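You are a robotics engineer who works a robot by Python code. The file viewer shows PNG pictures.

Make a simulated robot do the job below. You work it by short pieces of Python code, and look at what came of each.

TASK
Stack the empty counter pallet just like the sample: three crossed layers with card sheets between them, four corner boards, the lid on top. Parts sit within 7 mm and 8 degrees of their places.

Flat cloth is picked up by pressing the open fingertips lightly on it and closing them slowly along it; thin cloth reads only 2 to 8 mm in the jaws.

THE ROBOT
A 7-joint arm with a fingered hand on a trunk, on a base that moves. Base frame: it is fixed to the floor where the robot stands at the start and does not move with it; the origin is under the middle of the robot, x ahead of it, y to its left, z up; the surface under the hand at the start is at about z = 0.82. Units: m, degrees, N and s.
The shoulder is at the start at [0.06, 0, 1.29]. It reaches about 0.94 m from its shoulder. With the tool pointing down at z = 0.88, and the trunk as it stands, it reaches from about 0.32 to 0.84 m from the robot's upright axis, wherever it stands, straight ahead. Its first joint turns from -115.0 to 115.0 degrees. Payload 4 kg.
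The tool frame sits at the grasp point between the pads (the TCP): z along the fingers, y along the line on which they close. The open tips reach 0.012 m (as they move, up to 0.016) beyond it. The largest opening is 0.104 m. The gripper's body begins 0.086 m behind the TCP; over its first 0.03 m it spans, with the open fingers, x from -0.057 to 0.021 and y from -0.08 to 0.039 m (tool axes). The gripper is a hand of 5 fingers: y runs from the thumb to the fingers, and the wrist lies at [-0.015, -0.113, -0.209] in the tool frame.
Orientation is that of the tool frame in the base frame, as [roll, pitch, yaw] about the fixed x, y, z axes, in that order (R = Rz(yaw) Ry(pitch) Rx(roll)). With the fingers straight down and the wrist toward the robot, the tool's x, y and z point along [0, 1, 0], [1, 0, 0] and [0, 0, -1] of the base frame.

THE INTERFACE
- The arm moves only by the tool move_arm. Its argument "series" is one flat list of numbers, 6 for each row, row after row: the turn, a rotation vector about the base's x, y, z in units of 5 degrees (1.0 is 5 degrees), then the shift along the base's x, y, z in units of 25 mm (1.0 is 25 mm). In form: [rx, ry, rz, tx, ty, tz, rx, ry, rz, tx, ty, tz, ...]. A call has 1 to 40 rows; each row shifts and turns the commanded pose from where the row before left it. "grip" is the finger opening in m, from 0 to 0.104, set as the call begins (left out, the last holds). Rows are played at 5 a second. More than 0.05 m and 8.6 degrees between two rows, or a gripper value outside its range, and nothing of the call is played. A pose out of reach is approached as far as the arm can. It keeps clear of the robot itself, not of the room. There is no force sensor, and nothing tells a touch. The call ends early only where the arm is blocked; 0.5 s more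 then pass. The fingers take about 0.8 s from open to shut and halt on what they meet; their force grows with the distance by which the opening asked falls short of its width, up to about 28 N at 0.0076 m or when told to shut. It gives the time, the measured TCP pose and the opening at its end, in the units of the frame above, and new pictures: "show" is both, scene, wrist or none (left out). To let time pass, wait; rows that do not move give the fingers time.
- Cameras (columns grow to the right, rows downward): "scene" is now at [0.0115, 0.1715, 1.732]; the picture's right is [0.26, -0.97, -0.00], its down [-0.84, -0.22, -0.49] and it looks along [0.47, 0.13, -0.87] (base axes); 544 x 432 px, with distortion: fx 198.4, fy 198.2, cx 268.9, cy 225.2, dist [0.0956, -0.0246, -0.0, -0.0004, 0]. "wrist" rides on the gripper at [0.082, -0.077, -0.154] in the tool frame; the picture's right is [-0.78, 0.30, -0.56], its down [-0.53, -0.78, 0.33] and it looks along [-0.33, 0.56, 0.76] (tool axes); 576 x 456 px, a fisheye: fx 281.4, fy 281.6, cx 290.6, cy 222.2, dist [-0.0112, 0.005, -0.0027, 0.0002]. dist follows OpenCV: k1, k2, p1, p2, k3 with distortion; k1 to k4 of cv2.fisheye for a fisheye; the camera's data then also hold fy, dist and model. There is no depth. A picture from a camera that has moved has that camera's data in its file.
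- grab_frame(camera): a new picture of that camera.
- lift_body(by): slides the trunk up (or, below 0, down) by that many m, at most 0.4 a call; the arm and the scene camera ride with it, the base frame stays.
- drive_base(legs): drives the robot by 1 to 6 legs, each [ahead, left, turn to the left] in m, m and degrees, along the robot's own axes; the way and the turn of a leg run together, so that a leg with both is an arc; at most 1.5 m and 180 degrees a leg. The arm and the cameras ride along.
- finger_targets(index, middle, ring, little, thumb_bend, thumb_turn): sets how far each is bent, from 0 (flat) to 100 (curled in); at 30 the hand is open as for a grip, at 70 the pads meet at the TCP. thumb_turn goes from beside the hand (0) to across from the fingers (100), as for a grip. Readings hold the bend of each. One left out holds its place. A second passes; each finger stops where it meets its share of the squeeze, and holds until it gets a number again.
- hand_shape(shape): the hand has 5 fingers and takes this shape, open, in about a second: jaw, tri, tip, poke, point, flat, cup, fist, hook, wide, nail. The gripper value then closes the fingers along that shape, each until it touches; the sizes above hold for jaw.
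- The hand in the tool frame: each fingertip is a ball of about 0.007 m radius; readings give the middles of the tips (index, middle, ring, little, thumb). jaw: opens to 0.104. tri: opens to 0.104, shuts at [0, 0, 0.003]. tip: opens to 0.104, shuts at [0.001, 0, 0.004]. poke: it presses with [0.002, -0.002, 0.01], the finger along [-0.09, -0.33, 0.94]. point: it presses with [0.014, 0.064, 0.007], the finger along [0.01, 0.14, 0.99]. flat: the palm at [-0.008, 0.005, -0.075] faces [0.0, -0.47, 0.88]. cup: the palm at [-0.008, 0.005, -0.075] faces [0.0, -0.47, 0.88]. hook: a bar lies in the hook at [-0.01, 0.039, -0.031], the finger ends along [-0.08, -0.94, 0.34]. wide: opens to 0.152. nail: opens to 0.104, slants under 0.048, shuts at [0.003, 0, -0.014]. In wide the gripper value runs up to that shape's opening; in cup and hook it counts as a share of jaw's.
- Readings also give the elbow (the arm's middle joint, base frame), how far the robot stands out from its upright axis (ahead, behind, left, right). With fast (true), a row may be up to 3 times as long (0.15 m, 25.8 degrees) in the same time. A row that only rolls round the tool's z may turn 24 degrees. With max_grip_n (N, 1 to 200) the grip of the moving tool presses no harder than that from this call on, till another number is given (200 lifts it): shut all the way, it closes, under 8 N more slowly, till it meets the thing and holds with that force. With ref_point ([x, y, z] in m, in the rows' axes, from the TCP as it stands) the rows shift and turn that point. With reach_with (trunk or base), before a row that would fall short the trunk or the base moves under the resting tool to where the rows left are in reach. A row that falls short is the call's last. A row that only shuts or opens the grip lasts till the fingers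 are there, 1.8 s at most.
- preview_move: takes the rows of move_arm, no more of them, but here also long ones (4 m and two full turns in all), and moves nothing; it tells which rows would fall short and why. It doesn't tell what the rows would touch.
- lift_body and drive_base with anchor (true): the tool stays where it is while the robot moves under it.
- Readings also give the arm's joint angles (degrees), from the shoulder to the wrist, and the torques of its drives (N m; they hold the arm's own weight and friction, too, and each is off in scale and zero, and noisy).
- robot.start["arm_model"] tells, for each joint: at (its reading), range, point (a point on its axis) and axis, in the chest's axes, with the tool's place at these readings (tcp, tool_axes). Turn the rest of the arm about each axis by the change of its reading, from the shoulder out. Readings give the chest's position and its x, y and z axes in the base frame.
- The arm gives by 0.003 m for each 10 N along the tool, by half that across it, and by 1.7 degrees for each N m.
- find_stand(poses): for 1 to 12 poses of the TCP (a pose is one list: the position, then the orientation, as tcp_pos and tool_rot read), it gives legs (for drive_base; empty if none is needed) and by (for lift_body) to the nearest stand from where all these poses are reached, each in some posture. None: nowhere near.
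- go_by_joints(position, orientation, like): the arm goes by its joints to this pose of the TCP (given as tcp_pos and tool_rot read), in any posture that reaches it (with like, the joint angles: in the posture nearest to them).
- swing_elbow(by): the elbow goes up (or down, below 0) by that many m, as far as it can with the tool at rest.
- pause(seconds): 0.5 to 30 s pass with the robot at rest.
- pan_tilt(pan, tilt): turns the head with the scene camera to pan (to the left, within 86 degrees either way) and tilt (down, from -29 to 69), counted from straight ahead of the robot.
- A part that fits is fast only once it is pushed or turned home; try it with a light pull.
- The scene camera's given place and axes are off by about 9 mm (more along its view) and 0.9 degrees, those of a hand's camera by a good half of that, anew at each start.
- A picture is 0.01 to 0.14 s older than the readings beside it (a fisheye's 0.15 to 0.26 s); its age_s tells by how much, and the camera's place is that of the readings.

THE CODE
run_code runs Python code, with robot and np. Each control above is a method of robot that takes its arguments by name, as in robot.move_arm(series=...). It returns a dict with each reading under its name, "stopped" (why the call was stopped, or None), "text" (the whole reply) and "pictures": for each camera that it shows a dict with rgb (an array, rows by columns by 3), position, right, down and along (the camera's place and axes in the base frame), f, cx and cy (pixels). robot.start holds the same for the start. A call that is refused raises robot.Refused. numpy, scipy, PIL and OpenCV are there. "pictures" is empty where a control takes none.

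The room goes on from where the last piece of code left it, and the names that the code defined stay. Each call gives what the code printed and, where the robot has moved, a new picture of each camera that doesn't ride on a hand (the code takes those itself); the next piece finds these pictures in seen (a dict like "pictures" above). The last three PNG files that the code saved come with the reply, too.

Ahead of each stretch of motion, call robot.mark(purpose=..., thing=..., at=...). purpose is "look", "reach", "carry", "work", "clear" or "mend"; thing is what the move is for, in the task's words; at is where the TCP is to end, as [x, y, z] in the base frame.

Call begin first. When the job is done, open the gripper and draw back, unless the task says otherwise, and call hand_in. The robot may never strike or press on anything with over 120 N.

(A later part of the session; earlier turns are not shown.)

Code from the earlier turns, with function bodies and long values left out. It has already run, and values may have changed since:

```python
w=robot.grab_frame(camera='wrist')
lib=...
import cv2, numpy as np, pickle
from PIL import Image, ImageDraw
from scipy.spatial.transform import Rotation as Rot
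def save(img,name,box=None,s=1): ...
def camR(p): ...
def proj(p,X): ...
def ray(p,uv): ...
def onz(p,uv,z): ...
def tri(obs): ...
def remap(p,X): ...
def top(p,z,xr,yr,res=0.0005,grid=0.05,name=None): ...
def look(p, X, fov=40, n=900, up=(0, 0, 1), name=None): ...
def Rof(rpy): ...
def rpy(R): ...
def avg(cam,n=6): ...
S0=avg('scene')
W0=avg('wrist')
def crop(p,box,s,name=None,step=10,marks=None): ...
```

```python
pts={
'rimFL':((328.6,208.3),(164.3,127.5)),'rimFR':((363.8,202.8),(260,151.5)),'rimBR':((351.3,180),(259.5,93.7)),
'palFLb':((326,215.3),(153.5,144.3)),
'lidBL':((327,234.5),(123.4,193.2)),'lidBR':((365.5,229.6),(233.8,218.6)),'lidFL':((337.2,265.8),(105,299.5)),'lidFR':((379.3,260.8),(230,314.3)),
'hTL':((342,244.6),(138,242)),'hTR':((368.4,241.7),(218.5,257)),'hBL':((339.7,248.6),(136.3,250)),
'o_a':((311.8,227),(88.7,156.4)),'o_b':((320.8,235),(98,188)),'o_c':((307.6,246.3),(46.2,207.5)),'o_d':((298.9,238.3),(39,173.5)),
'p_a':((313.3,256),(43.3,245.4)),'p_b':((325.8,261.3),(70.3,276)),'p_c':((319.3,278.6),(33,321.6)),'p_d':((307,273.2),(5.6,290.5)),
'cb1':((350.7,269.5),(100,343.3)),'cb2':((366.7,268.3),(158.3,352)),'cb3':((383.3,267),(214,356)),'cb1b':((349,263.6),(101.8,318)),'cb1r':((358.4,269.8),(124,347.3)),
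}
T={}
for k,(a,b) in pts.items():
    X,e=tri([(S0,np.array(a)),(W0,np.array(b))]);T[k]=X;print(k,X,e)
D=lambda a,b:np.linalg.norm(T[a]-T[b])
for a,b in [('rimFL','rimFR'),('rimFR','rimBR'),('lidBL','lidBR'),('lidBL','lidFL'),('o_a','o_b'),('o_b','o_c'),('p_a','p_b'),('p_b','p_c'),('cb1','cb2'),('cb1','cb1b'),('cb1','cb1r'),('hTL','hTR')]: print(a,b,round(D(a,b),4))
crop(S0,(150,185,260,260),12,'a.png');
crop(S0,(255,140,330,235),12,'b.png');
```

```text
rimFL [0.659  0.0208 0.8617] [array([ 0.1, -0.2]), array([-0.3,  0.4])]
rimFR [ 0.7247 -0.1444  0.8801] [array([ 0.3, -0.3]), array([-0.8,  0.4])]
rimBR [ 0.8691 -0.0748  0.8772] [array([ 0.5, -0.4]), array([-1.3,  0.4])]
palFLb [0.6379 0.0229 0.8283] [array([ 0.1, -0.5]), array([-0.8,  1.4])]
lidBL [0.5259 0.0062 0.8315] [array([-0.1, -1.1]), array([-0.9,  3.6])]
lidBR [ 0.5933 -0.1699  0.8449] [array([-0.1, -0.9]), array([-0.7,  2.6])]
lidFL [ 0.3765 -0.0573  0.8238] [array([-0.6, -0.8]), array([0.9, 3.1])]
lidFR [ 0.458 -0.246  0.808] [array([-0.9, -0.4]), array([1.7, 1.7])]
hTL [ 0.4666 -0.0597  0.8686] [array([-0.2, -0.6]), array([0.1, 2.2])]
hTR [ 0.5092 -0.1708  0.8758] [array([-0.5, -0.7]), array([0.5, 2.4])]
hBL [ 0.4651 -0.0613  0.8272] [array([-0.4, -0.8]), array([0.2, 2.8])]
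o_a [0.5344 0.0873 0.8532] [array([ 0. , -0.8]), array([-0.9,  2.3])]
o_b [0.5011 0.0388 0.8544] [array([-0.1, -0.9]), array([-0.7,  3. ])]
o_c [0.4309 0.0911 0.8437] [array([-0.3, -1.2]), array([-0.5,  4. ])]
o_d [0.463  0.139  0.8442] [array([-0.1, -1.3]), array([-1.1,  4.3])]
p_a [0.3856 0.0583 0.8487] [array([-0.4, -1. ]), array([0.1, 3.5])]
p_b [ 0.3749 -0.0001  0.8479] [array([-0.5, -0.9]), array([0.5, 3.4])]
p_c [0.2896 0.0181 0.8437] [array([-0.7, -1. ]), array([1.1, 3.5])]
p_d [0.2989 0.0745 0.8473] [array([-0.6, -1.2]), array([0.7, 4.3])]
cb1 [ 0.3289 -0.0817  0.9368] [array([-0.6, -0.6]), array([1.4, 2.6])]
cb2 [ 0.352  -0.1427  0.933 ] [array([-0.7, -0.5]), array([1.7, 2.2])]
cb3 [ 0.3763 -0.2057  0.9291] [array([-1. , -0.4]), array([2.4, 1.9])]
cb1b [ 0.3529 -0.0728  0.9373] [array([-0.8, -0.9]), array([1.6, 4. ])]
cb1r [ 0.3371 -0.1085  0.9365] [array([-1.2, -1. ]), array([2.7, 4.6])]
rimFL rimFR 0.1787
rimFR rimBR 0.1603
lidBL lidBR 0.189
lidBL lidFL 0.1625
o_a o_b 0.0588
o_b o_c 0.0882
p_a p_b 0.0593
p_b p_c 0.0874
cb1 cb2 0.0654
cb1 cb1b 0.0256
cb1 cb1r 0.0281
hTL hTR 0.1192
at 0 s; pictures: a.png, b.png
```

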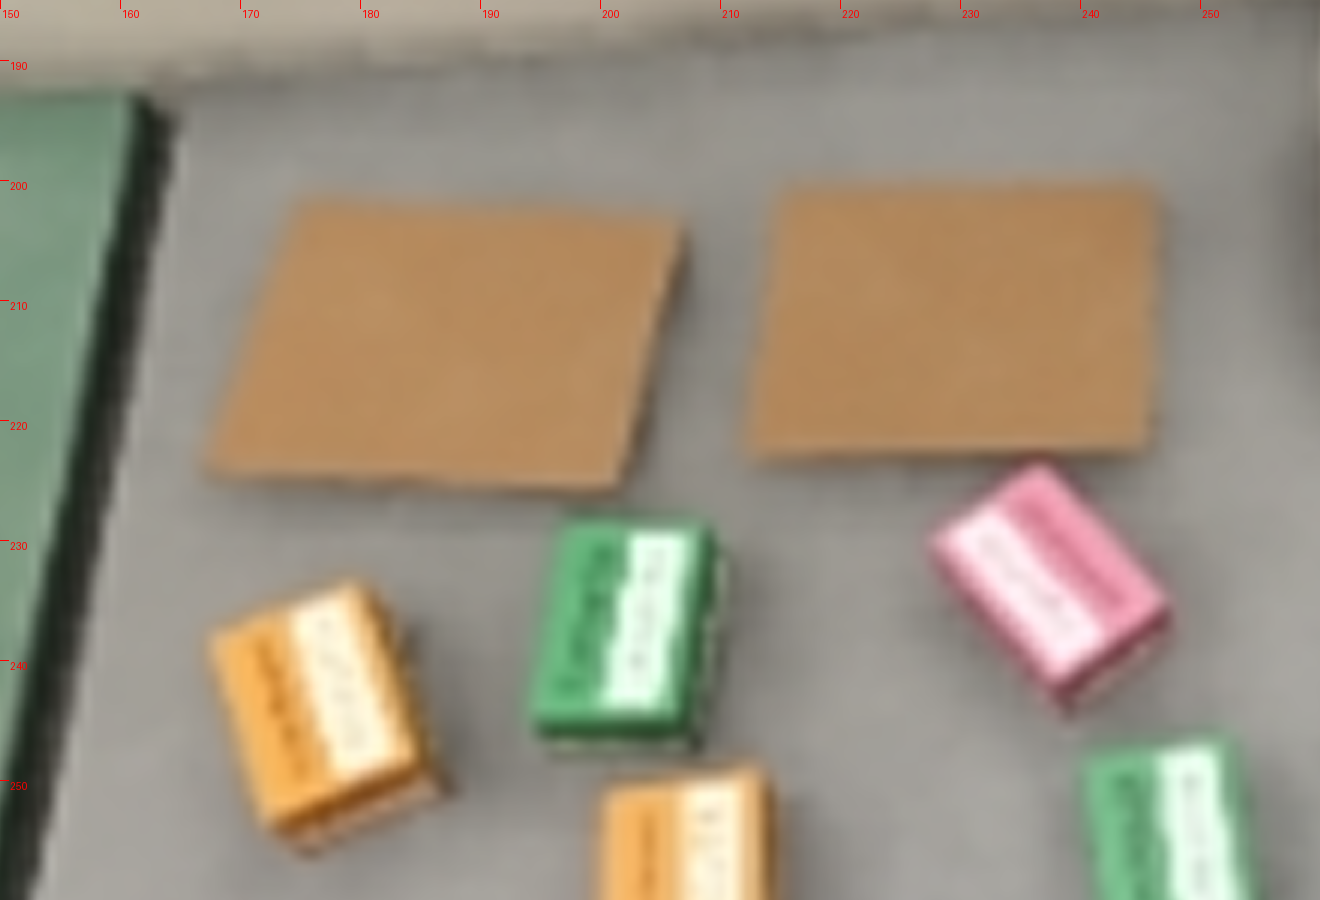

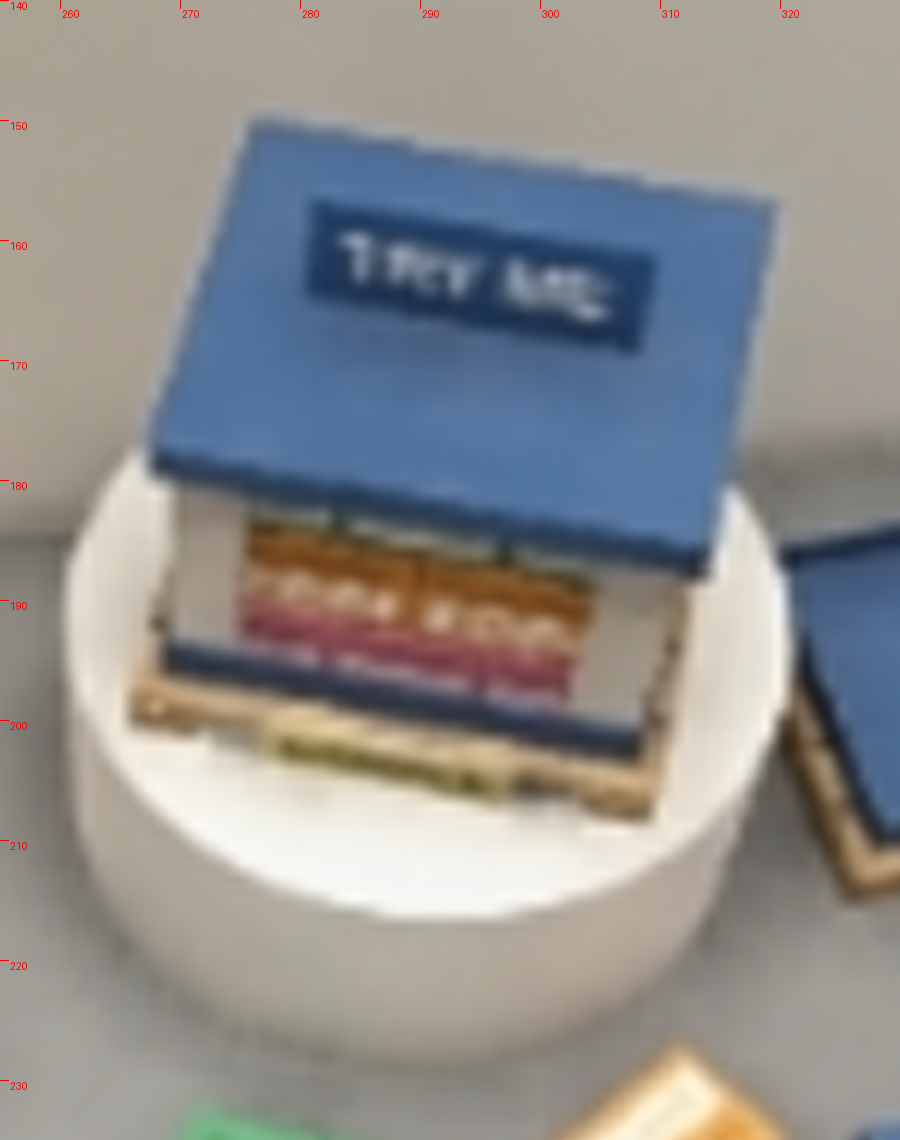

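```python
AM=robot.start['arm_model']
AP=np.array(AM['point']);AA=np.array(AM['axis']);AA/=np.linalg.norm(AA,axis=1,keepdims=True);Q0=np.array(AM['at']);QR=np.array(AM['range'])
TCP0=np.array(AM['tcp']);TA0=np.array(AM['tool_axes']).T
def fk(q,full=False):
    R=np.eye(3);t=np.zeros(3);P=[]
    for i in range(7):
        P.append(R@AP[i]+t)
        Ri=Rot.from_rotvec(AA[i]*np.radians(q[i]-Q0[i])).as_matrix()
        t=R@(AP[i]-Ri@AP[i])+t; R=R@Ri
    return (R@TCP0+t,R@TA0,np.array(P)) if full else (R@TCP0+t,R@TA0)
print(np.linalg.norm(AP[3]-AP[1]),np.linalg.norm(AP[5]-AP[3]))
def Rh(h): # fingers down, tool y (thumb->fingers) at azimuth h
    return Rof([180,0,90+h])
def pose(x,y,z,h): return [x,y,z,180,0,90+h]
pal=np.array([0.762,-0.028]);a=np.radians(23);n=np.array([np.cos(a),np.sin(a)]);l=np.array([-np.sin(a),np.cos(a)])
P=[pose(*(pal+0.042*n-0.042*l),0.88,23),pose(*(pal+0.042*n+0.042*l),0.88,23)]
print(robot.find_stand(poses=P)['text'])
Pc=[pose(*(pal+0.072*n-0.072*l),0.96,23),pose(*(pal+0.072*n+0.072*l),0.96,23),pose(*(pal+0.072*n-0.072*l),1.05,23)]
print(robot.find_stand(poses=P+Pc)['text'])
Ps=[pose(0.44,0.72,0.85,10)]
print(robot.find_stand(poses=Ps)['text'])
Pb=[pose(0.28,0.70,0.85,45),pose(0.13,0.69,0.85,15)]
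print(robot.find_stand(poses=P+Pc+Ps+Pb)['text'])
print(robot.find_stand(poses=[pose(*(pal+0.042*n-0.042*l),0.88,23+90)])['text'])
print(robot.find_stand(poses=[pose(*(pal+0.042*n-0.042*l),0.88,23+180)])['text'])
crop(S0,(120,270,420,432),4,'a.png',step=20);
crop(W0,(0,330,300,456),4,'b.png',step=20);
```

```text
0.3500152282401439 0.3500140711457184
legs: [[0.15, 0.0, 0.0]]
by: 0.0
legs: [[0.15, -0.075, 0.0]]
by: 0.0
legs: [[0.075, 0.225, 0.0]]
by: 0.0
legs: [[0.15, 0.075, 0.0]]
by: -0.1
legs: None
by: None
legs: None
by: None
at 0 s; pictures: scene, a.png, b.png
```

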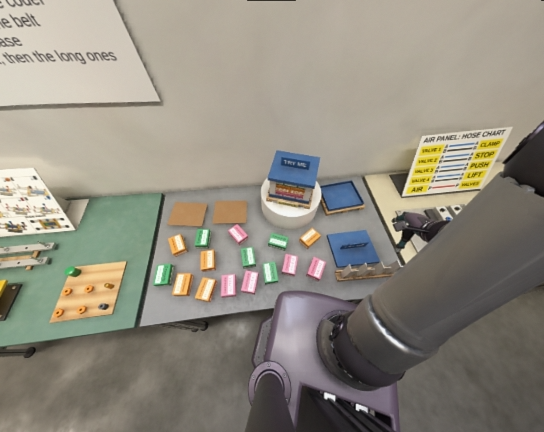

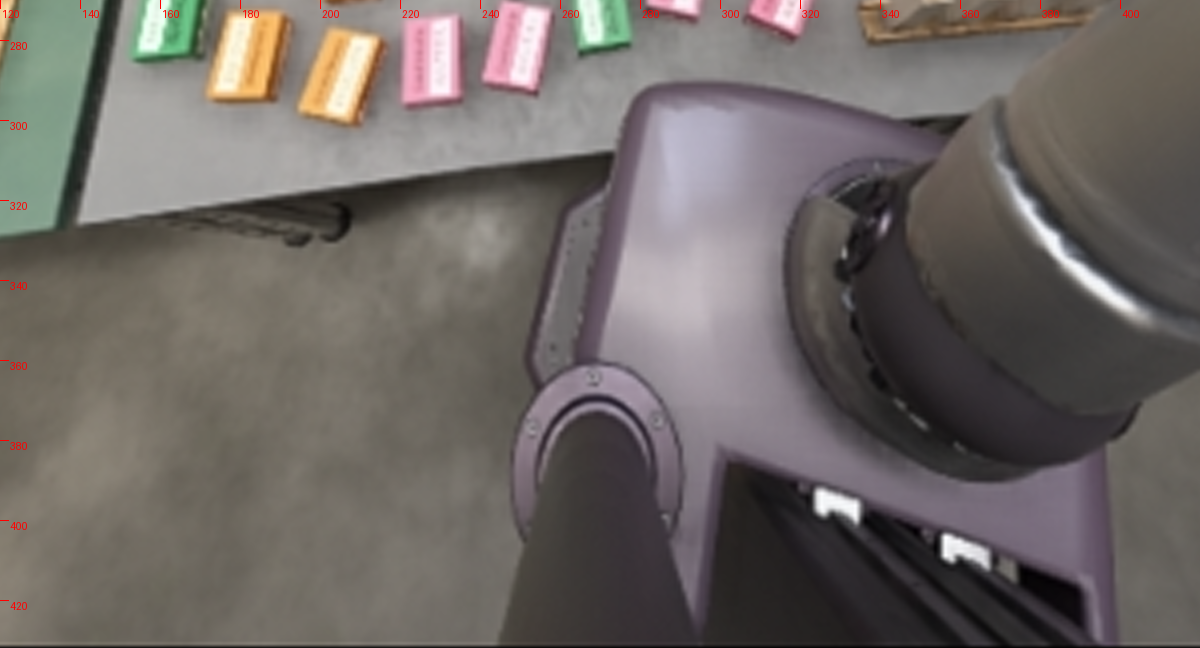

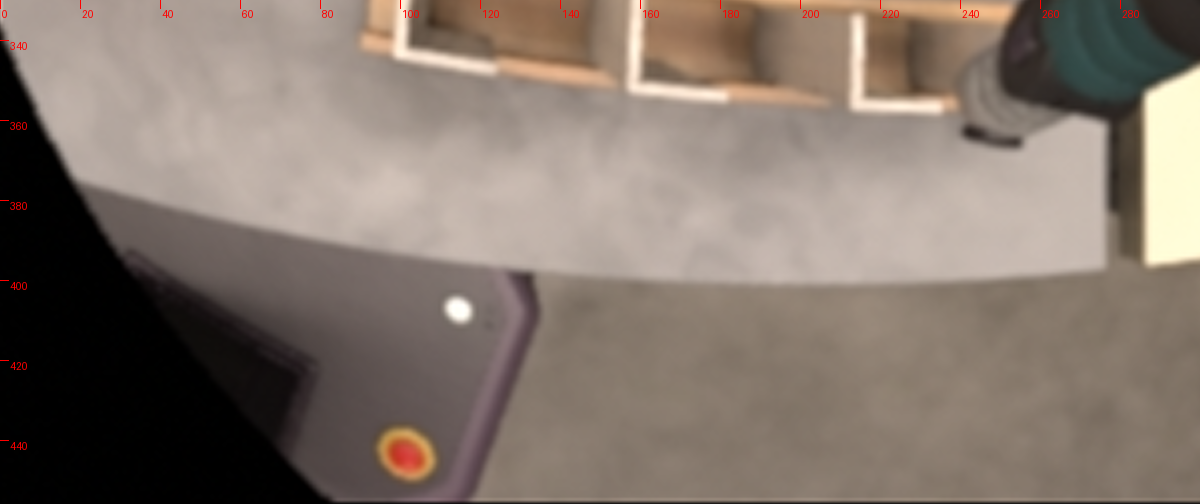

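```python
ZT=0.82;BH=0.033
img=top(S0,ZT+BH,(0.0,0.66),(-0.1,0.9),res=0.001,grid=None)
hsv=cv2.cvtColor(img,cv2.COLOR_RGB2HSV).astype(int)
m=((hsv[...,1]>55)|(hsv[...,2]>215))&(hsv[...,2]>140)
m=cv2.morphologyEx(m.astype(np.uint8),cv2.MORPH_CLOSE,np.ones((5,5)))
m=cv2.morphologyEx(m,cv2.MORPH_OPEN,np.ones((13,13)))
cs,_=cv2.findContours(m,cv2.RETR_EXTERNAL,cv2.CHAIN_APPROX_NONE)
BOX=[];vis=img.copy()
for c in cs:
    A=cv2.contourArea(c)
    (u,v),(w_,h_),an=cv2.minAreaRect(c)
    if 3500<A<7000:
        bp=cv2.boxPoints(((u,v),(w_,h_),an));e=bp[1]-bp[0];e2=bp[2]-bp[1]
        if np.linalg.norm(e2)>np.linalg.norm(e):e=e2
        yaw=(np.degrees(np.arctan2(-e[0],-e[1]))+90)%180-90
        mm=np.zeros_like(m);cv2.drawContours(mm,[c],-1,1,-1)
        col=img[mm>0].mean(0)
        k='G' if col[1]>col[0] else ('P' if col[2]>col[1] else 'O')
        BOX.append(dict(c=k,x=0.66-v*0.001,y=0.9-u*0.001,yaw=yaw))
        print(len(BOX)-1,BOX[-1],round(w_),round(h_))
        cv2.polylines(vis,[bp.astype(int)],True,(255,0,0),1);cv2.putText(vis,str(len(BOX)-1),(int(u),int(v)),0,0.7,(0,0,255),2)
save(vis,'a.png',None,1.4)
```

```text
0 {'c': 'O', 'x': 0.1140509643554688, 'y': 0.5812283325195313, 'yaw': np.float32(10.619659)} 102 76
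1 {'c': 'O', 'x': 0.11849700927734375, 'y': 0.48003826904296876, 'yaw': np.float32(4.3987274)} 98 72
2 {'c': 'G', 'x': 0.13238378906250003, 'y': 0.6871136169433594, 'yaw': np.float32(19.09349)} 89 59
3 {'c': 'P', 'x': 0.1561325988769532, 'y': 0.39209521484375, 'yaw': np.float32(18.138062)} 89 65
4 {'c': 'P', 'x': 0.192, 'y': 0.30700000000000005, 'yaw': np.float32(0.0)} 88 64
5 {'c': 'O', 'x': 0.24161151123046876, 'y': 0.5288733825683594, 'yaw': np.float32(20.820892)} 100 71
6 {'c': 'G', 'x': 0.25761318969726565, 'y': 0.23318524169921873, 'yaw': np.float32(23.355606)} 87 62
7 {'c': 'O', 'x': 0.2720503234863281, 'y': 0.6945226135253906, 'yaw': np.float32(36.732834)} 114 71
8 {'c': 'G', 'x': 0.3026458740234375, 'y': 0.3526275024414063, 'yaw': np.float32(25.201096)} 88 61
9 {'c': 'P', 'x': 0.3155, 'y': 0.15649999999999997, 'yaw': np.float32(0.0)} 87 57
10 {'c': 'P', 'x': 0.32989810180664064, 'y': 0.035956665039062474, 'yaw': np.float32(-10.619659)} 66 91
11 {'c': 'G', 'x': 0.33981069946289066, 'y': 0.5991312866210938, 'yaw': np.float32(15.780762)} 89 59
12 {'c': 'G', 'x': 0.41900000000000004, 'y': 0.23299999999999998, 'yaw': np.float32(-90.0)} 60 88
13 {'c': 'P', 'x': 0.40210809326171876, 'y': 0.43885134887695315, 'yaw': np.float32(54.46234)} 97 68
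14 {'c': 'O', 'x': 0.4725000152587891, 'y': 0.08800006103515623, 'yaw': np.float32(-33.690083)} 74 108
at 0 s; pictures: a.png
```

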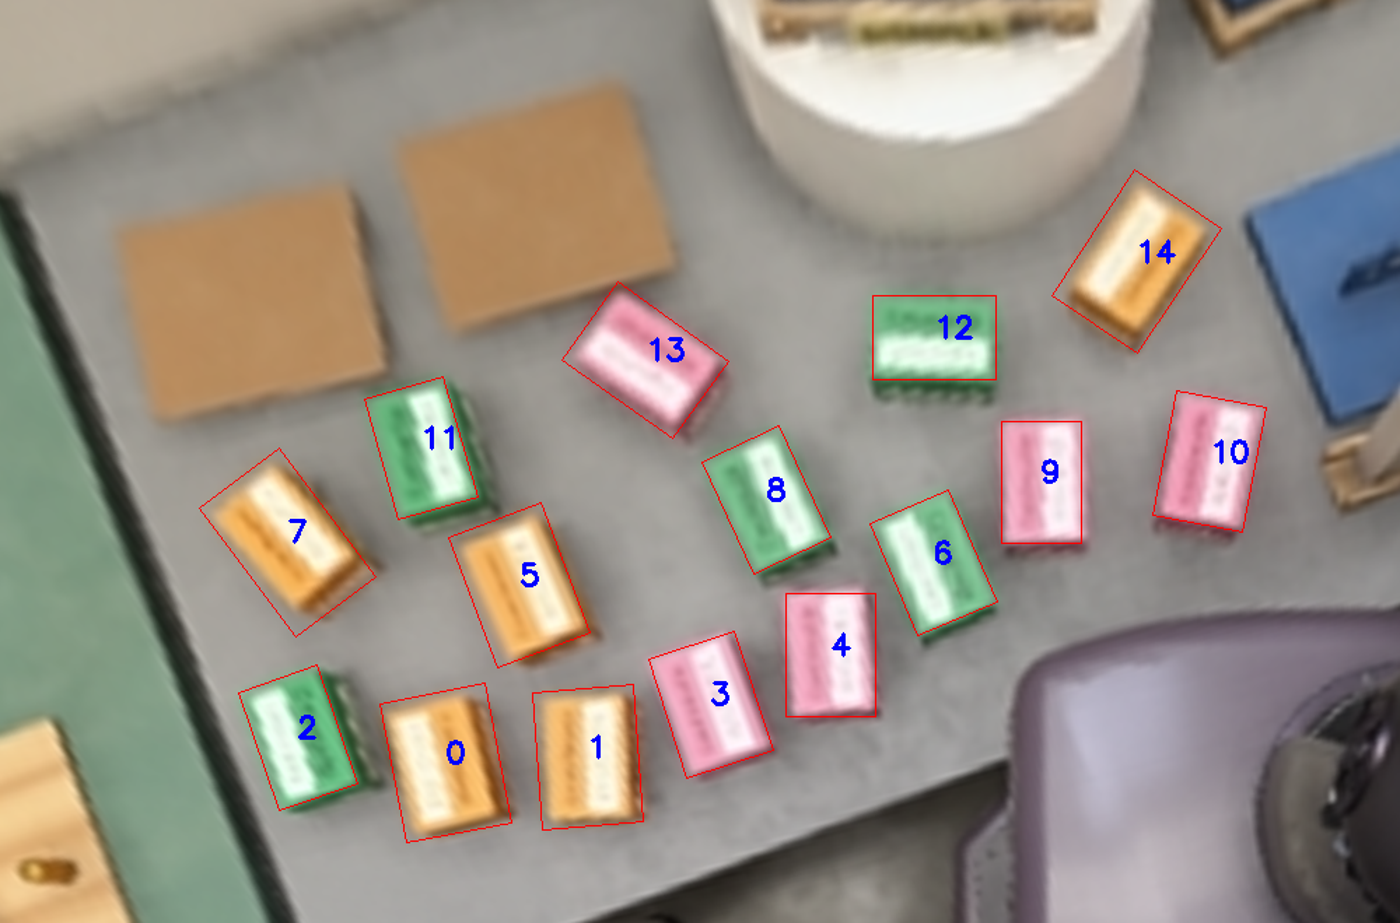

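```python
cur=robot.start
def curpose(): return np.array(cur['tcp_pos']),Rof(cur['tool_rot'])
def rows_between(p0,R0,p1,R1,n=1):
    rv=Rot.from_matrix(R1@R0.T).as_rotvec(degrees=True)
    return [list(rv/n/5)+list((np.array(p1)-p0)/n/0.025)]*n
def prev(poses,verbose=True):
    p,R=curpose();rows=[]
    for p1,R1 in poses:
        rows+=rows_between(p,R,p1,R1);p,R=np.array(p1),R1
    r=robot.preview_move(series=[float(v) for v in np.ravel(rows)])
    return r
r=prev([([0.33,0.036,1.0],Rh(-10)),([0.33,0.036,0.85],Rh(-10))]);print(r.keys(),r['text'])
for nm,xy,z,h in [('B1',pal+0.042*n-0.042*l,0.88,23),('B2',pal+0.042*n+0.042*l,0.88,23),('cBR',pal+0.072*n-0.072*l,0.96,23),('cBL',pal+0.072*n+0.072*l,0.96,23)]:
    print(nm,prev([([*xy,1.05],Rh(h)),([*xy,z],Rh(h))])['text'])
for i,b in enumerate(BOX):
    for dh in (0,90,-90):
        h=b['yaw']+dh
        t=prev([([0.45,0.15,1.05],Rh(h/2)),([b['x'],b['y'],1.0],Rh(h)),([b['x'],b['y'],0.85],Rh(h))])['text']
        print(i,b['c'],round(h),t.replace('\n',' | ')[:230])
```

```text
frame): [[0.184, 0.712, 0.848], [0.19, 0.696, 0.847], [0.196, 0.68, 0.851], [0.199, 0.665, 0.87], [0.075, 0.668, 0.849]]
2 G 109 every row is in reach | fingertips at the last pose, as now bent (base frame): [[0.106, 0.74, 0.848], [0.122, 0.746, 0.847], [0.138, 0.752, 0.851], [0.153, 0.755, 0.87], [0.15, 0.631, 0.849]]
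2 G -71 would fall short: row 2, 3 (row 2: joint 4, 6 at its end (1 is at the shoulder); short by 0.105 m and 6.0 degrees; no clear posture reaches the last pose from here; it does with the base 0.0 m ahead and 0.2 to the left; with reach
3 P 18 every row is in reach | fingertips at the last pose, as now bent (base frame): [[0.208, 0.416, 0.848], [0.214, 0.4, 0.847], [0.219, 0.384, 0.851], [0.222, 0.369, 0.87], [0.098, 0.374, 0.849]]
3 P 108 every row is in reach | fingertips at the last pose, as now bent (base frame): [[0.131, 0.445, 0.848], [0.147, 0.452, 0.847], [0.163, 0.457, 0.851], [0.178, 0.46, 0.87], [0.173, 0.336, 0.849]]
3 P -72 every row is in reach | fingertips at the last pose, as now bent (base frame): [[0.178, 0.339, 0.848], [0.162, 0.333, 0.847], [0.146, 0.327, 0.851], [0.131, 0.325, 0.87], [0.136, 0.448, 0.849]]
4 P 0 every row is in reach | fingertips at the last pose, as now bent (base frame): [[0.248, 0.313, 0.848], [0.249, 0.296, 0.847], [0.249, 0.279, 0.851], [0.247, 0.264, 0.87], [0.131, 0.307, 0.849]]
4 P 90 every row is in reach | fingertips at the last pose, as now bent (base frame): [[0.184, 0.365, 0.848], [0.201, 0.366, 0.847], [0.218, 0.366, 0.851], [0.233, 0.364, 0.87], [0.19, 0.248, 0.849]]
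4 P -90 every row is in reach | fingertips at the last pose, as now bent (base frame): [[0.196, 0.249, 0.848], [0.179, 0.248, 0.847], [0.162, 0.248, 0.851], [0.147, 0.25, 0.87], [0.19, 0.366, 0.849]]
5 O 21 every row is in reach | fingertips at the last pose, as now bent (base frame): [[0.292, 0.555, 0.848], [0.299, 0.539, 0.847], [0.305, 0.524, 0.851], [0.308, 0.509, 0.87], [0.185, 0.508, 0.849]]
5 O 111 every row is in reach | fingertips at the last pose, as now bent (base frame): [[0.214, 0.581, 0.848], [0.229, 0.588, 0.847], [0.245, 0.594, 0.851], [0.26, 0.597, 0.87], [0.261, 0.474, 0.849]]
5 O -69 every row is in reach | fingertips at the last pose, as now bent (base frame): [[0.266, 0.477, 0.848], [0.251, 0.47, 0.847], [0.235, 0.464, 0.851], [0.22, 0.46, 0.87], [0.219, 0.584, 0.849]]
6 G 23 would fall short: row 2, 3 (row 2: the arm would meet the robot's body; short by 0.04 m and 2.0 degrees; the last pose is in reach with the trunk moved by 0.05 m; with reach_with the robot looks for a place from which the rows are
6 G 113 every row is in reach | fingertips at the last pose, as now bent (base frame): [[0.228, 0.284, 0.848], [0.243, 0.292, 0.847], [0.258, 0.298, 0.851], [0.273, 0.302, 0.87], [0.279, 0.179, 0.849]]
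6 G -67 every row is in reach | fingertips at the last pose, as now bent (base frame): [[0.284, 0.182, 0.848], [0.269, 0.175, 0.847], [0.254, 0.168, 0.851], [0.239, 0.164, 0.87], [0.233, 0.287, 0.849]]
7 O 37 every row is in reach | fingertips at the last pose, as now bent (base frame): [[0.313, 0.734, 0.848], [0.324, 0.721, 0.847], [0.335, 0.707, 0.851], [0.342, 0.694, 0.87], [0.223, 0.659, 0.849]]
7 O 127 would fall short: row 3 (row 3: joint 4 at its end (1 is at the shoulder); short by 0.041 m and 0.0 degrees; the last pose is in reach with the trunk moved by -0.05 m; with reach_with the robot looks for a place from which the row
7 O -53 would fall short: row 2, 3 (row 2: joint 4 at its end (1 is at the shoulder); short by 0.095 m and 4.0 degrees; no clear posture reaches the last pose from here; it does with the base 0.0 m ahead and 0.2 to the left; with reach_wi
8 G 25 every row is in reach | fingertips at the last pose, as now bent (base frame): [[0.351, 0.383, 0.848], [0.359, 0.368, 0.847], [0.366, 0.352, 0.851], [0.371, 0.338, 0.87], [0.248, 0.328, 0.849]]
8 G 115 every row is in reach | fingertips at the last pose, as now bent (base frame): [[0.271, 0.403, 0.848], [0.286, 0.411, 0.847], [0.301, 0.418, 0.851], [0.316, 0.422, 0.87], [0.326, 0.299, 0.849]]
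8 G -65 every row is in reach | fingertips at the last pose, as now bent (base frame): [[0.331, 0.303, 0.848], [0.316, 0.294, 0.847], [0.301, 0.287, 0.851], [0.286, 0.283, 0.87], [0.276, 0.406, 0.849]]
9 P 0 would fall short: row 3 (row 3: the arm would meet the robot's body; short by 0.145 m and 0.0 degrees; another posture of the arm reaches the last pose; with reach_with the robot looks for a place from which the rows are in reach)
9 P 90 every row is in reach | fingertips at the last pose, as now bent (base frame): [[0.308, 0.215, 0.848], [0.325, 0.215, 0.847], [0.342, 0.215, 0.851], [0.357, 0.213, 0.87], [0.314, 0.097, 0.849]]
9 P -90 every row is in reach | fingertips at the last pose, as now bent (base frame): [[0.32, 0.098, 0.848], [0.303, 0.097, 0.847], [0.286, 0.098, 0.851], [0.271, 0.1, 0.87], [0.314, 0.215, 0.849]]
10 P -11 every row is in reach | fingertips at the last pose, as now bent (base frame): [[0.386, 0.031, 0.848], [0.384, 0.014, 0.847], [0.381, -0.002, 0.851], [0.376, -0.017, 0.87], [0.27, 0.047, 0.849]]
10 P 79 every row is in reach | fingertips at the last pose, as now bent (base frame): [[0.333, 0.094, 0.848], [0.35, 0.092, 0.847], [0.367, 0.089, 0.851], [0.381, 0.084, 0.87], [0.317, -0.022, 0.849]]
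10 P -101 every row is in reach | fingertips at the last pose, as now bent (base frame): [[0.323, -0.022, 0.848], [0.306, -0.02, 0.847], [0.29, -0.017, 0.851], [0.275, -0.012, 0.87], [0.339, 0.094, 0.849]]
11 G 16 every row is in reach | fingertips at the last pose, as now bent (base frame): [[0.392, 0.621, 0.848], [0.398, 0.604, 0.847], [0.403, 0.588, 0.851], [0.405, 0.573, 0.87], [0.281, 0.583, 0.849]]
11 G 106 every row is in reach | fingertips at the last pose, as now bent (base frame): [[0.317, 0.653, 0.848], [0.333, 0.659, 0.847], [0.349, 0.663, 0.851], [0.364, 0.666, 0.87], [0.354, 0.542, 0.849]]
11 G -74 would fall short: row 2, 3 (row 2: joint 4 at its end (1 is at the shoulder); short by 0.049 m and 4.0 degrees; no clear posture reaches the last pose from here; it does with the base 0.141 m ahead and 0.141 to the left; with reac
12 G -90 every row is in reach | fingertips at the last pose, as now bent (base frame): [[0.423, 0.175, 0.848], [0.406, 0.174, 0.847], [0.389, 0.174, 0.851], [0.374, 0.176, 0.87], [0.417, 0.292, 0.849]]
12 G 0 every row is in reach | fingertips at the last pose, as now bent (base frame): [[0.475, 0.239, 0.848], [0.476, 0.222, 0.847], [0.476, 0.205, 0.851], [0.474, 0.19, 0.87], [0.358, 0.233, 0.849]]
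12 G -180 every row is in reach | fingertips at the last pose, as now bent (base frame): [[0.359, 0.227, 0.848], [0.358, 0.244, 0.847], [0.358, 0.261, 0.851], [0.36, 0.276, 0.87], [0.476, 0.233, 0.849]]
13 P 54 every row is in reach | fingertips at the last pose, as now bent (base frame): [[0.429, 0.49, 0.848], [0.444, 0.48, 0.847], [0.458, 0.471, 0.851], [0.469, 0.46, 0.87], [0.366, 0.391, 0.849]]
13 P 144 every row is in reach | fingertips at the last pose, as now bent (base frame): [[0.35, 0.468, 0.848], [0.359, 0.482, 0.847], [0.369, 0.496, 0.851], [0.379, 0.507, 0.87], [0.448, 0.405, 0.849]]
13 P -36 every row is in reach | fingertips at the last pose, as now bent (base frame): [[0.451, 0.41, 0.848], [0.442, 0.396, 0.847], [0.432, 0.382, 0.851], [0.422, 0.371, 0.87], [0.353, 0.473, 0.849]]
14 O -34 every row is in reach | fingertips at the last pose, as now bent (base frame): [[0.522, 0.061, 0.848], [0.514, 0.046, 0.847], [0.504, 0.032, 0.851], [0.494, 0.021, 0.87], [0.422, 0.121, 0.849]]
14 O 56 every row is in reach | fingertips at the last pose, as now bent (base frame): [[0.498, 0.14, 0.848], [0.513, 0.131, 0.847], [0.527, 0.121, 0.851], [0.538, 0.111, 0.87], [0.438, 0.039, 0.849]]
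14 O -124 every row is in reach | fingertips at the last pose, as now bent (base frame): [[0.444, 0.036, 0.848], [0.429, 0.045, 0.847], [0.415, 0.055, 0.851], [0.403, 0.065, 0.87], [0.504, 0.137, 0.849]]
at 0 s; pictures: scene
```

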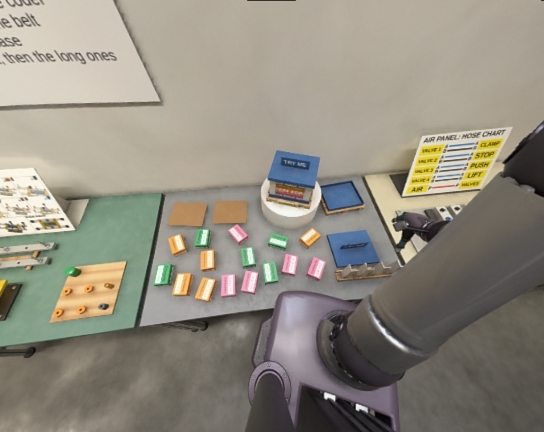

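```python
def short(t): return t.split('fingertips')[0].replace('\n',' | ')
for nm,xy,z,h in [('A1',pal-0.028*n+0.056*l,0.88,23),('B1',pal+0.042*n-0.042*l,0.88,23),('B2',pal+0.042*n+0.042*l,0.88,23),('cBR',pal+0.072*n-0.072*l,0.96,23),('cBL',pal+0.072*n+0.072*l,0.96,23)]:
    print(nm,short(prev([([*xy,1.05],Rh(h)),([*xy,z],Rh(h))])['text']))
for i in (0,1,2):
    b=BOX[i]
    for dh in (0,90):
        h=b['yaw']+dh
        print(i,round(h),short(prev([([0.45,0.15,1.05],Rh(h/2)),([b['x'],b['y'],1.0],Rh(h)),([b['x'],b['y'],0.85],Rh(h))])['text'])[:200])
print(r.keys())
```

```text
A1 every row is in reach | 
B1 every row is in reach | 
B2 every row is in reach | 
cBR would fall short: row 1, 2 (row 1: joint 4 at its end (1 is at the shoulder); short by 0.007 m and 0.0 degrees; no clear posture reaches the last pose from here; it does with the base 0.1 m ahead and 0.0 to the left; it does with the tool turned by [-11.0, -28.0, 0.0] degrees about the base axes; with reach_with the robot looks for a place from which the rows are in reach) | 
cBL every row is in reach | 
0 11 every row is in reach | 
0 101 every row is in reach | 
1 4 every row is in reach | 
1 94 every row is in reach | 
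2 19 every row is in reach | 
2 109 every row is in reach | 
dict_keys(['stopped', 'text', 'every row is in reach', 'fingertips at the last pose, as now bent (base frame)', 'pictures'])
at 0 s; pictures: scene
```

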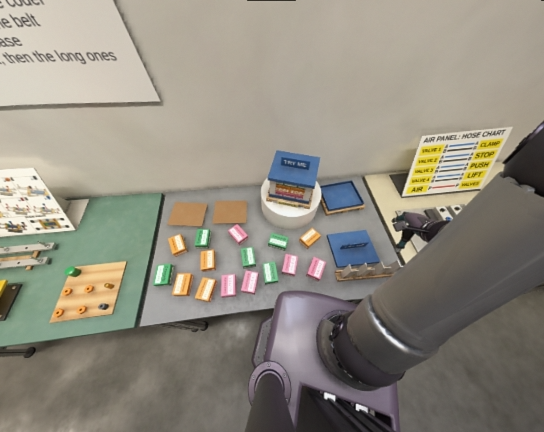

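```python
CMD=[np.array([0.4387,-0.1714,1.0995]),Rh(0)]
LOG=[];WP={}
def blend(wps,rad=0.04):
    # dense path with rounded corners; wps: list of (pos,R[,radius])
    P=[np.array(w[0],float) for w in wps];Rs=[w[1] for w in wps]
    def L(i): return max(np.linalg.norm(P[i+1]-P[i]),np.degrees(Rot.from_matrix(Rs[i+1]@Rs[i].T).magnitude())/8*0.045,1e-6)
    def at(i,t): return P[i]+(P[i+1]-P[i])*t,Rot.from_rotvec(Rot.from_matrix(Rs[i+1]@Rs[i].T).as_rotvec()*t).as_matrix()@Rs[i]
    def mix(a,b,t): return a[0]+(b[0]-a[0])*t,Rot.from_rotvec(Rot.from_matrix(b[1]@a[1].T).as_rotvec()*t).as_matrix()@a[1]
    N=len(P)-1;out=[]
    rr=[0]+[min((wps[i][2] if len(wps[i])>2 else rad),L(i-1)*(0.5 if i>1 else 0.9),L(i)*(0.5 if i<N-1 else 0.9)) for i in range(1,N)]+[0]
    for i in range(N):
        t0=rr[i]/L(i);t1=1-rr[i+1]/L(i)
        for t in np.linspace(t0,t1,30): out.append(at(i,t))
        if i<N-1 and rr[i+1]>0:
            A=at(i,t1);B=(P[i+1],Rs[i+1]);C=at(i+1,rr[i+1]/L(i+1))
            for t in np.linspace(0,1,20): out.append(mix(mix(A,B,t),mix(B,C,t),t))
    return out
def plan(wps,v=0.04,v0=0.015,v1=0.012,acc=0.012,start=None):
    st=start or CMD
    d=blend([(st[0],st[1])]+list(wps))
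    P=np.array([a[0] for a in d]);Rr=Rot.from_matrix(np.array([a[1] for a in d]))
    ds=np.maximum(np.linalg.norm(np.diff(P,axis=0),axis=1),np.degrees((Rr[1:]*Rr[:-1].inv()).magnitude())/7.5*0.045)+1e-9
    s=np.r_[0,np.cumsum(ds)];S=s[-1]
    sg=np.linspace(0,S,400);vel=np.minimum(v,np.minimum(np.sqrt(v0**2+2*acc*sg),np.sqrt(v1**2+2*acc*(S-sg))))
    tt=np.r_[0,np.cumsum(np.diff(sg)/((vel[1:]+vel[:-1])/2))];nr=max(1,int(np.ceil(tt[-1])))
    ss=np.clip(np.interp(np.linspace(0,tt[-1],nr+1),tt,sg),0,S)
    from scipy.spatial.transform import Slerp
    Pq=np.stack([np.interp(ss,s,P[:,k]) for k in range(3)],1);Rq=Slerp(s,Rr)(ss)
    rows=np.c_[(Rq[1:]*Rq[:-1].inv()).as_rotvec(degrees=True)/5,np.diff(Pq,axis=0)/0.025]
    return rows,Pq,Rq
def ser(rows): return [float(x) for x in np.ravel(rows)]
def status(r):
    p=np.array(r['tcp_pos']);R=Rof(r['tool_rot'])
    print('t',r['t'],'tcp',p,'err mm',np.round((p-CMD[0])*1000,1),'rot err',np.round(Rot.from_matrix(R@CMD[1].T).as_rotvec(degrees=True),2),'w',r['gripper_width'],'stopped',r['stopped'])
def go(wps,grip=None,check=True,hold=0,force=None,**kw):
    global cur
    rows,Pq,Rq=plan(wps,**kw)
    if hold: rows=np.r_[rows,np.zeros((hold,6))]
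    if check:
        t=robot.preview_move(series=ser(rows[:40]))['text']
        if 'every row is in reach' not in t: raise RuntimeError(short(t))
    for i in range(0,len(rows),40):
        k={}
        if grip is not None and i==0: k['grip']=grip
        if force is not None: k['max_grip_n']=force
        cur=robot.move_arm(series=ser(rows[i:i+40]),**k)
        if cur['stopped']:
            print(cur['text']); CMD[0]=np.array(cur['tcp_pos']);CMD[1]=Rof(cur['tool_rot']); raise RuntimeError('stopped')
    CMD[0]=Pq[-1];CMD[1]=Rq[-1].as_matrix()
    status(cur);LOG.append((CMD[0].copy(),CMD[1].copy(),{k:v for k,v in cur.items() if k!='pictures'}))
    return cur
def snap(name,n=3):
    p=avg('wrist',n);p['tcp']=np.array(cur['tcp_pos']);p['R']=Rof(cur['tool_rot']);p['cmd']=(CMD[0].copy(),CMD[1].copy());p['tips']=np.array(cur['fingertips']);p['q']=cur['joint angles']
    WP[name]=p;return p
snap('w0')
robot.mark(purpose='reach',thing='pink box',at=[0.402,0.439,0.85])
go([([0.45,0.06,1.05],Rh(28))])
p=snap('w1');save(p['rgb'],'a.png',None,2)
print(cur['text'])
```

```text
t 3.0 tcp [0.4518 0.0597 1.0481] err mm [ 1.8 -0.3 -1.9] rot err [-0.08 -0.27 -0.1 ] w 0.1038 stopped None
t: 3.0
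tcp_pos: [0.4518, 0.0597, 1.0481]
tool_rot: [179.8, 0.2, 117.9]
gripper_width: 0.1038
shape: jaw
bend: [30.0, 30.0, 30.0, 30.0, 30.0, 97.0]
fingertips: [[0.0052, 0.0582, 0.0029], [-0.0112, 0.0594, 0.0037], [-0.0276, 0.0595, 0.0002], [-0.0429, 0.0575, -0.0192], [0.0, -0.0593, 0.0016]]
joint angles: [-6.2, 31.5, -8.5, 129.8, -54.4, -25.5, 30.3]
joint torques: [-0.13, -17.14, -0.24, -1.86, 0.11, -1.18, 0.01]
elbow: [0.2427, 0.0193, 1.5887]
joints allow a turn about the tool's z of: [240.0, -320.0]
trunk travel left (down, up): [-0.87, 0.12]
robot x, y, heading: [0.0022, 0.0, -0.1]
stands out: [0.532, 0.276, 0.276, 0.276]
chest position: [0.0019, -0.0003, 1.2904]
chest axes: [[1.0, 0.0, -0.0013], [0.0, 1.0, -0.0007], [0.0013, 0.0007, 1.0]]
head pan, tilt: [14.9, 60.8]
at 3 s; pictures: scene, a.png
```

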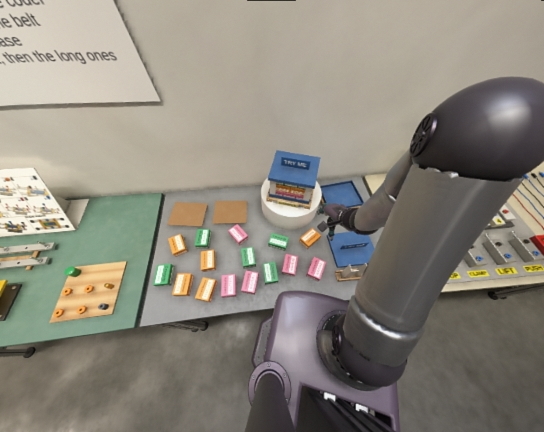

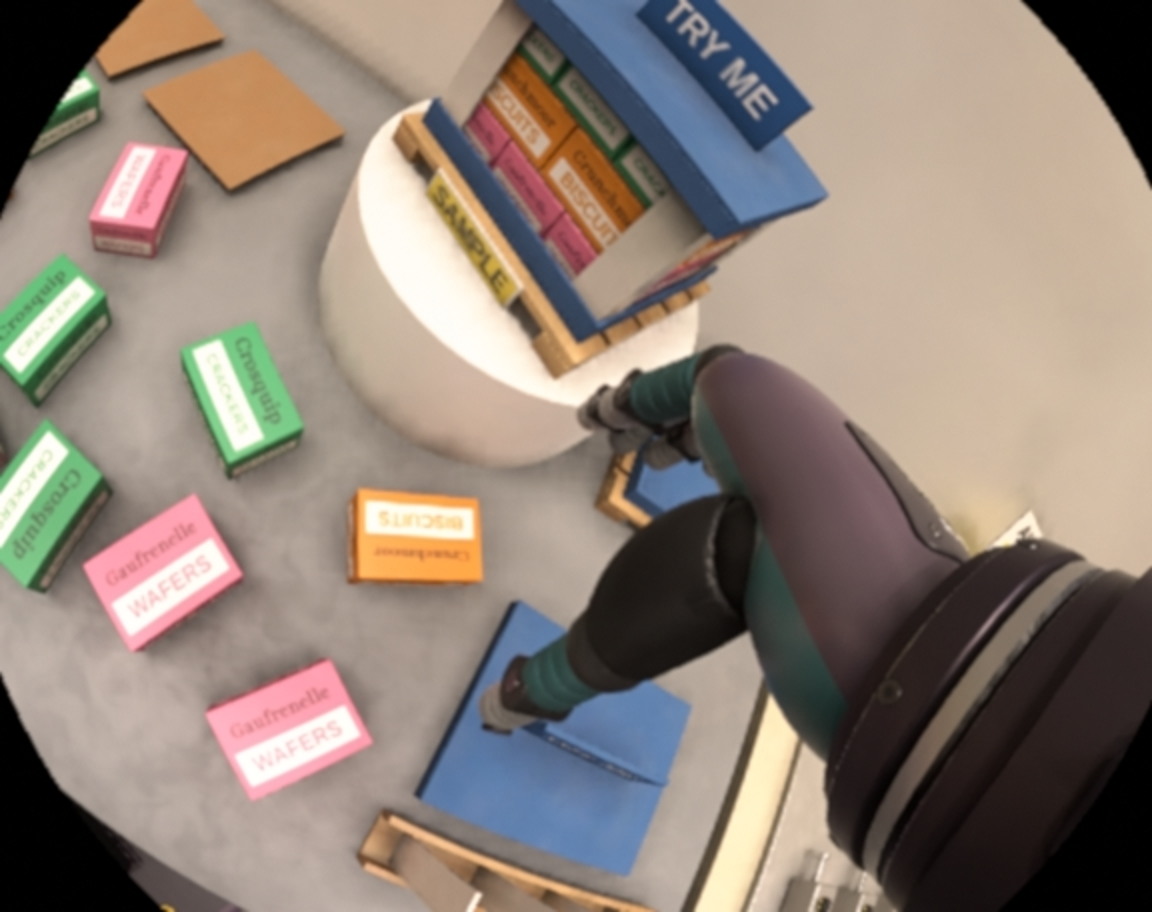

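```python
SC={'s0':S0,'s1':avg('scene',3)}
go([([0.425,0.25,0.99],Rh(42))])
p=snap('w2');save(p['rgb'],'a.png',None,2)
go([([0.406,0.44,0.93],Rh(54))])
p=snap('w3');save(p['rgb'],'b.png',None,2)
look(WP['w2'],[0.58,0.235,0.98],fov=50,name='c.png');
```

```text
t 4.8 tcp [0.4238 0.249  0.991 ] err mm [-1.2 -1.   1. ] rot err [-0.2   0.22 -0.  ] w 0.1038 stopped None
t 6.8 tcp [0.4027 0.4391 0.9285] err mm [-3.3 -0.9 -1.5] rot err [-0.24  0.18 -0.3 ] w 0.1038 stopped None
at 7 s; pictures: scene, a.png, b.png, c.png
```

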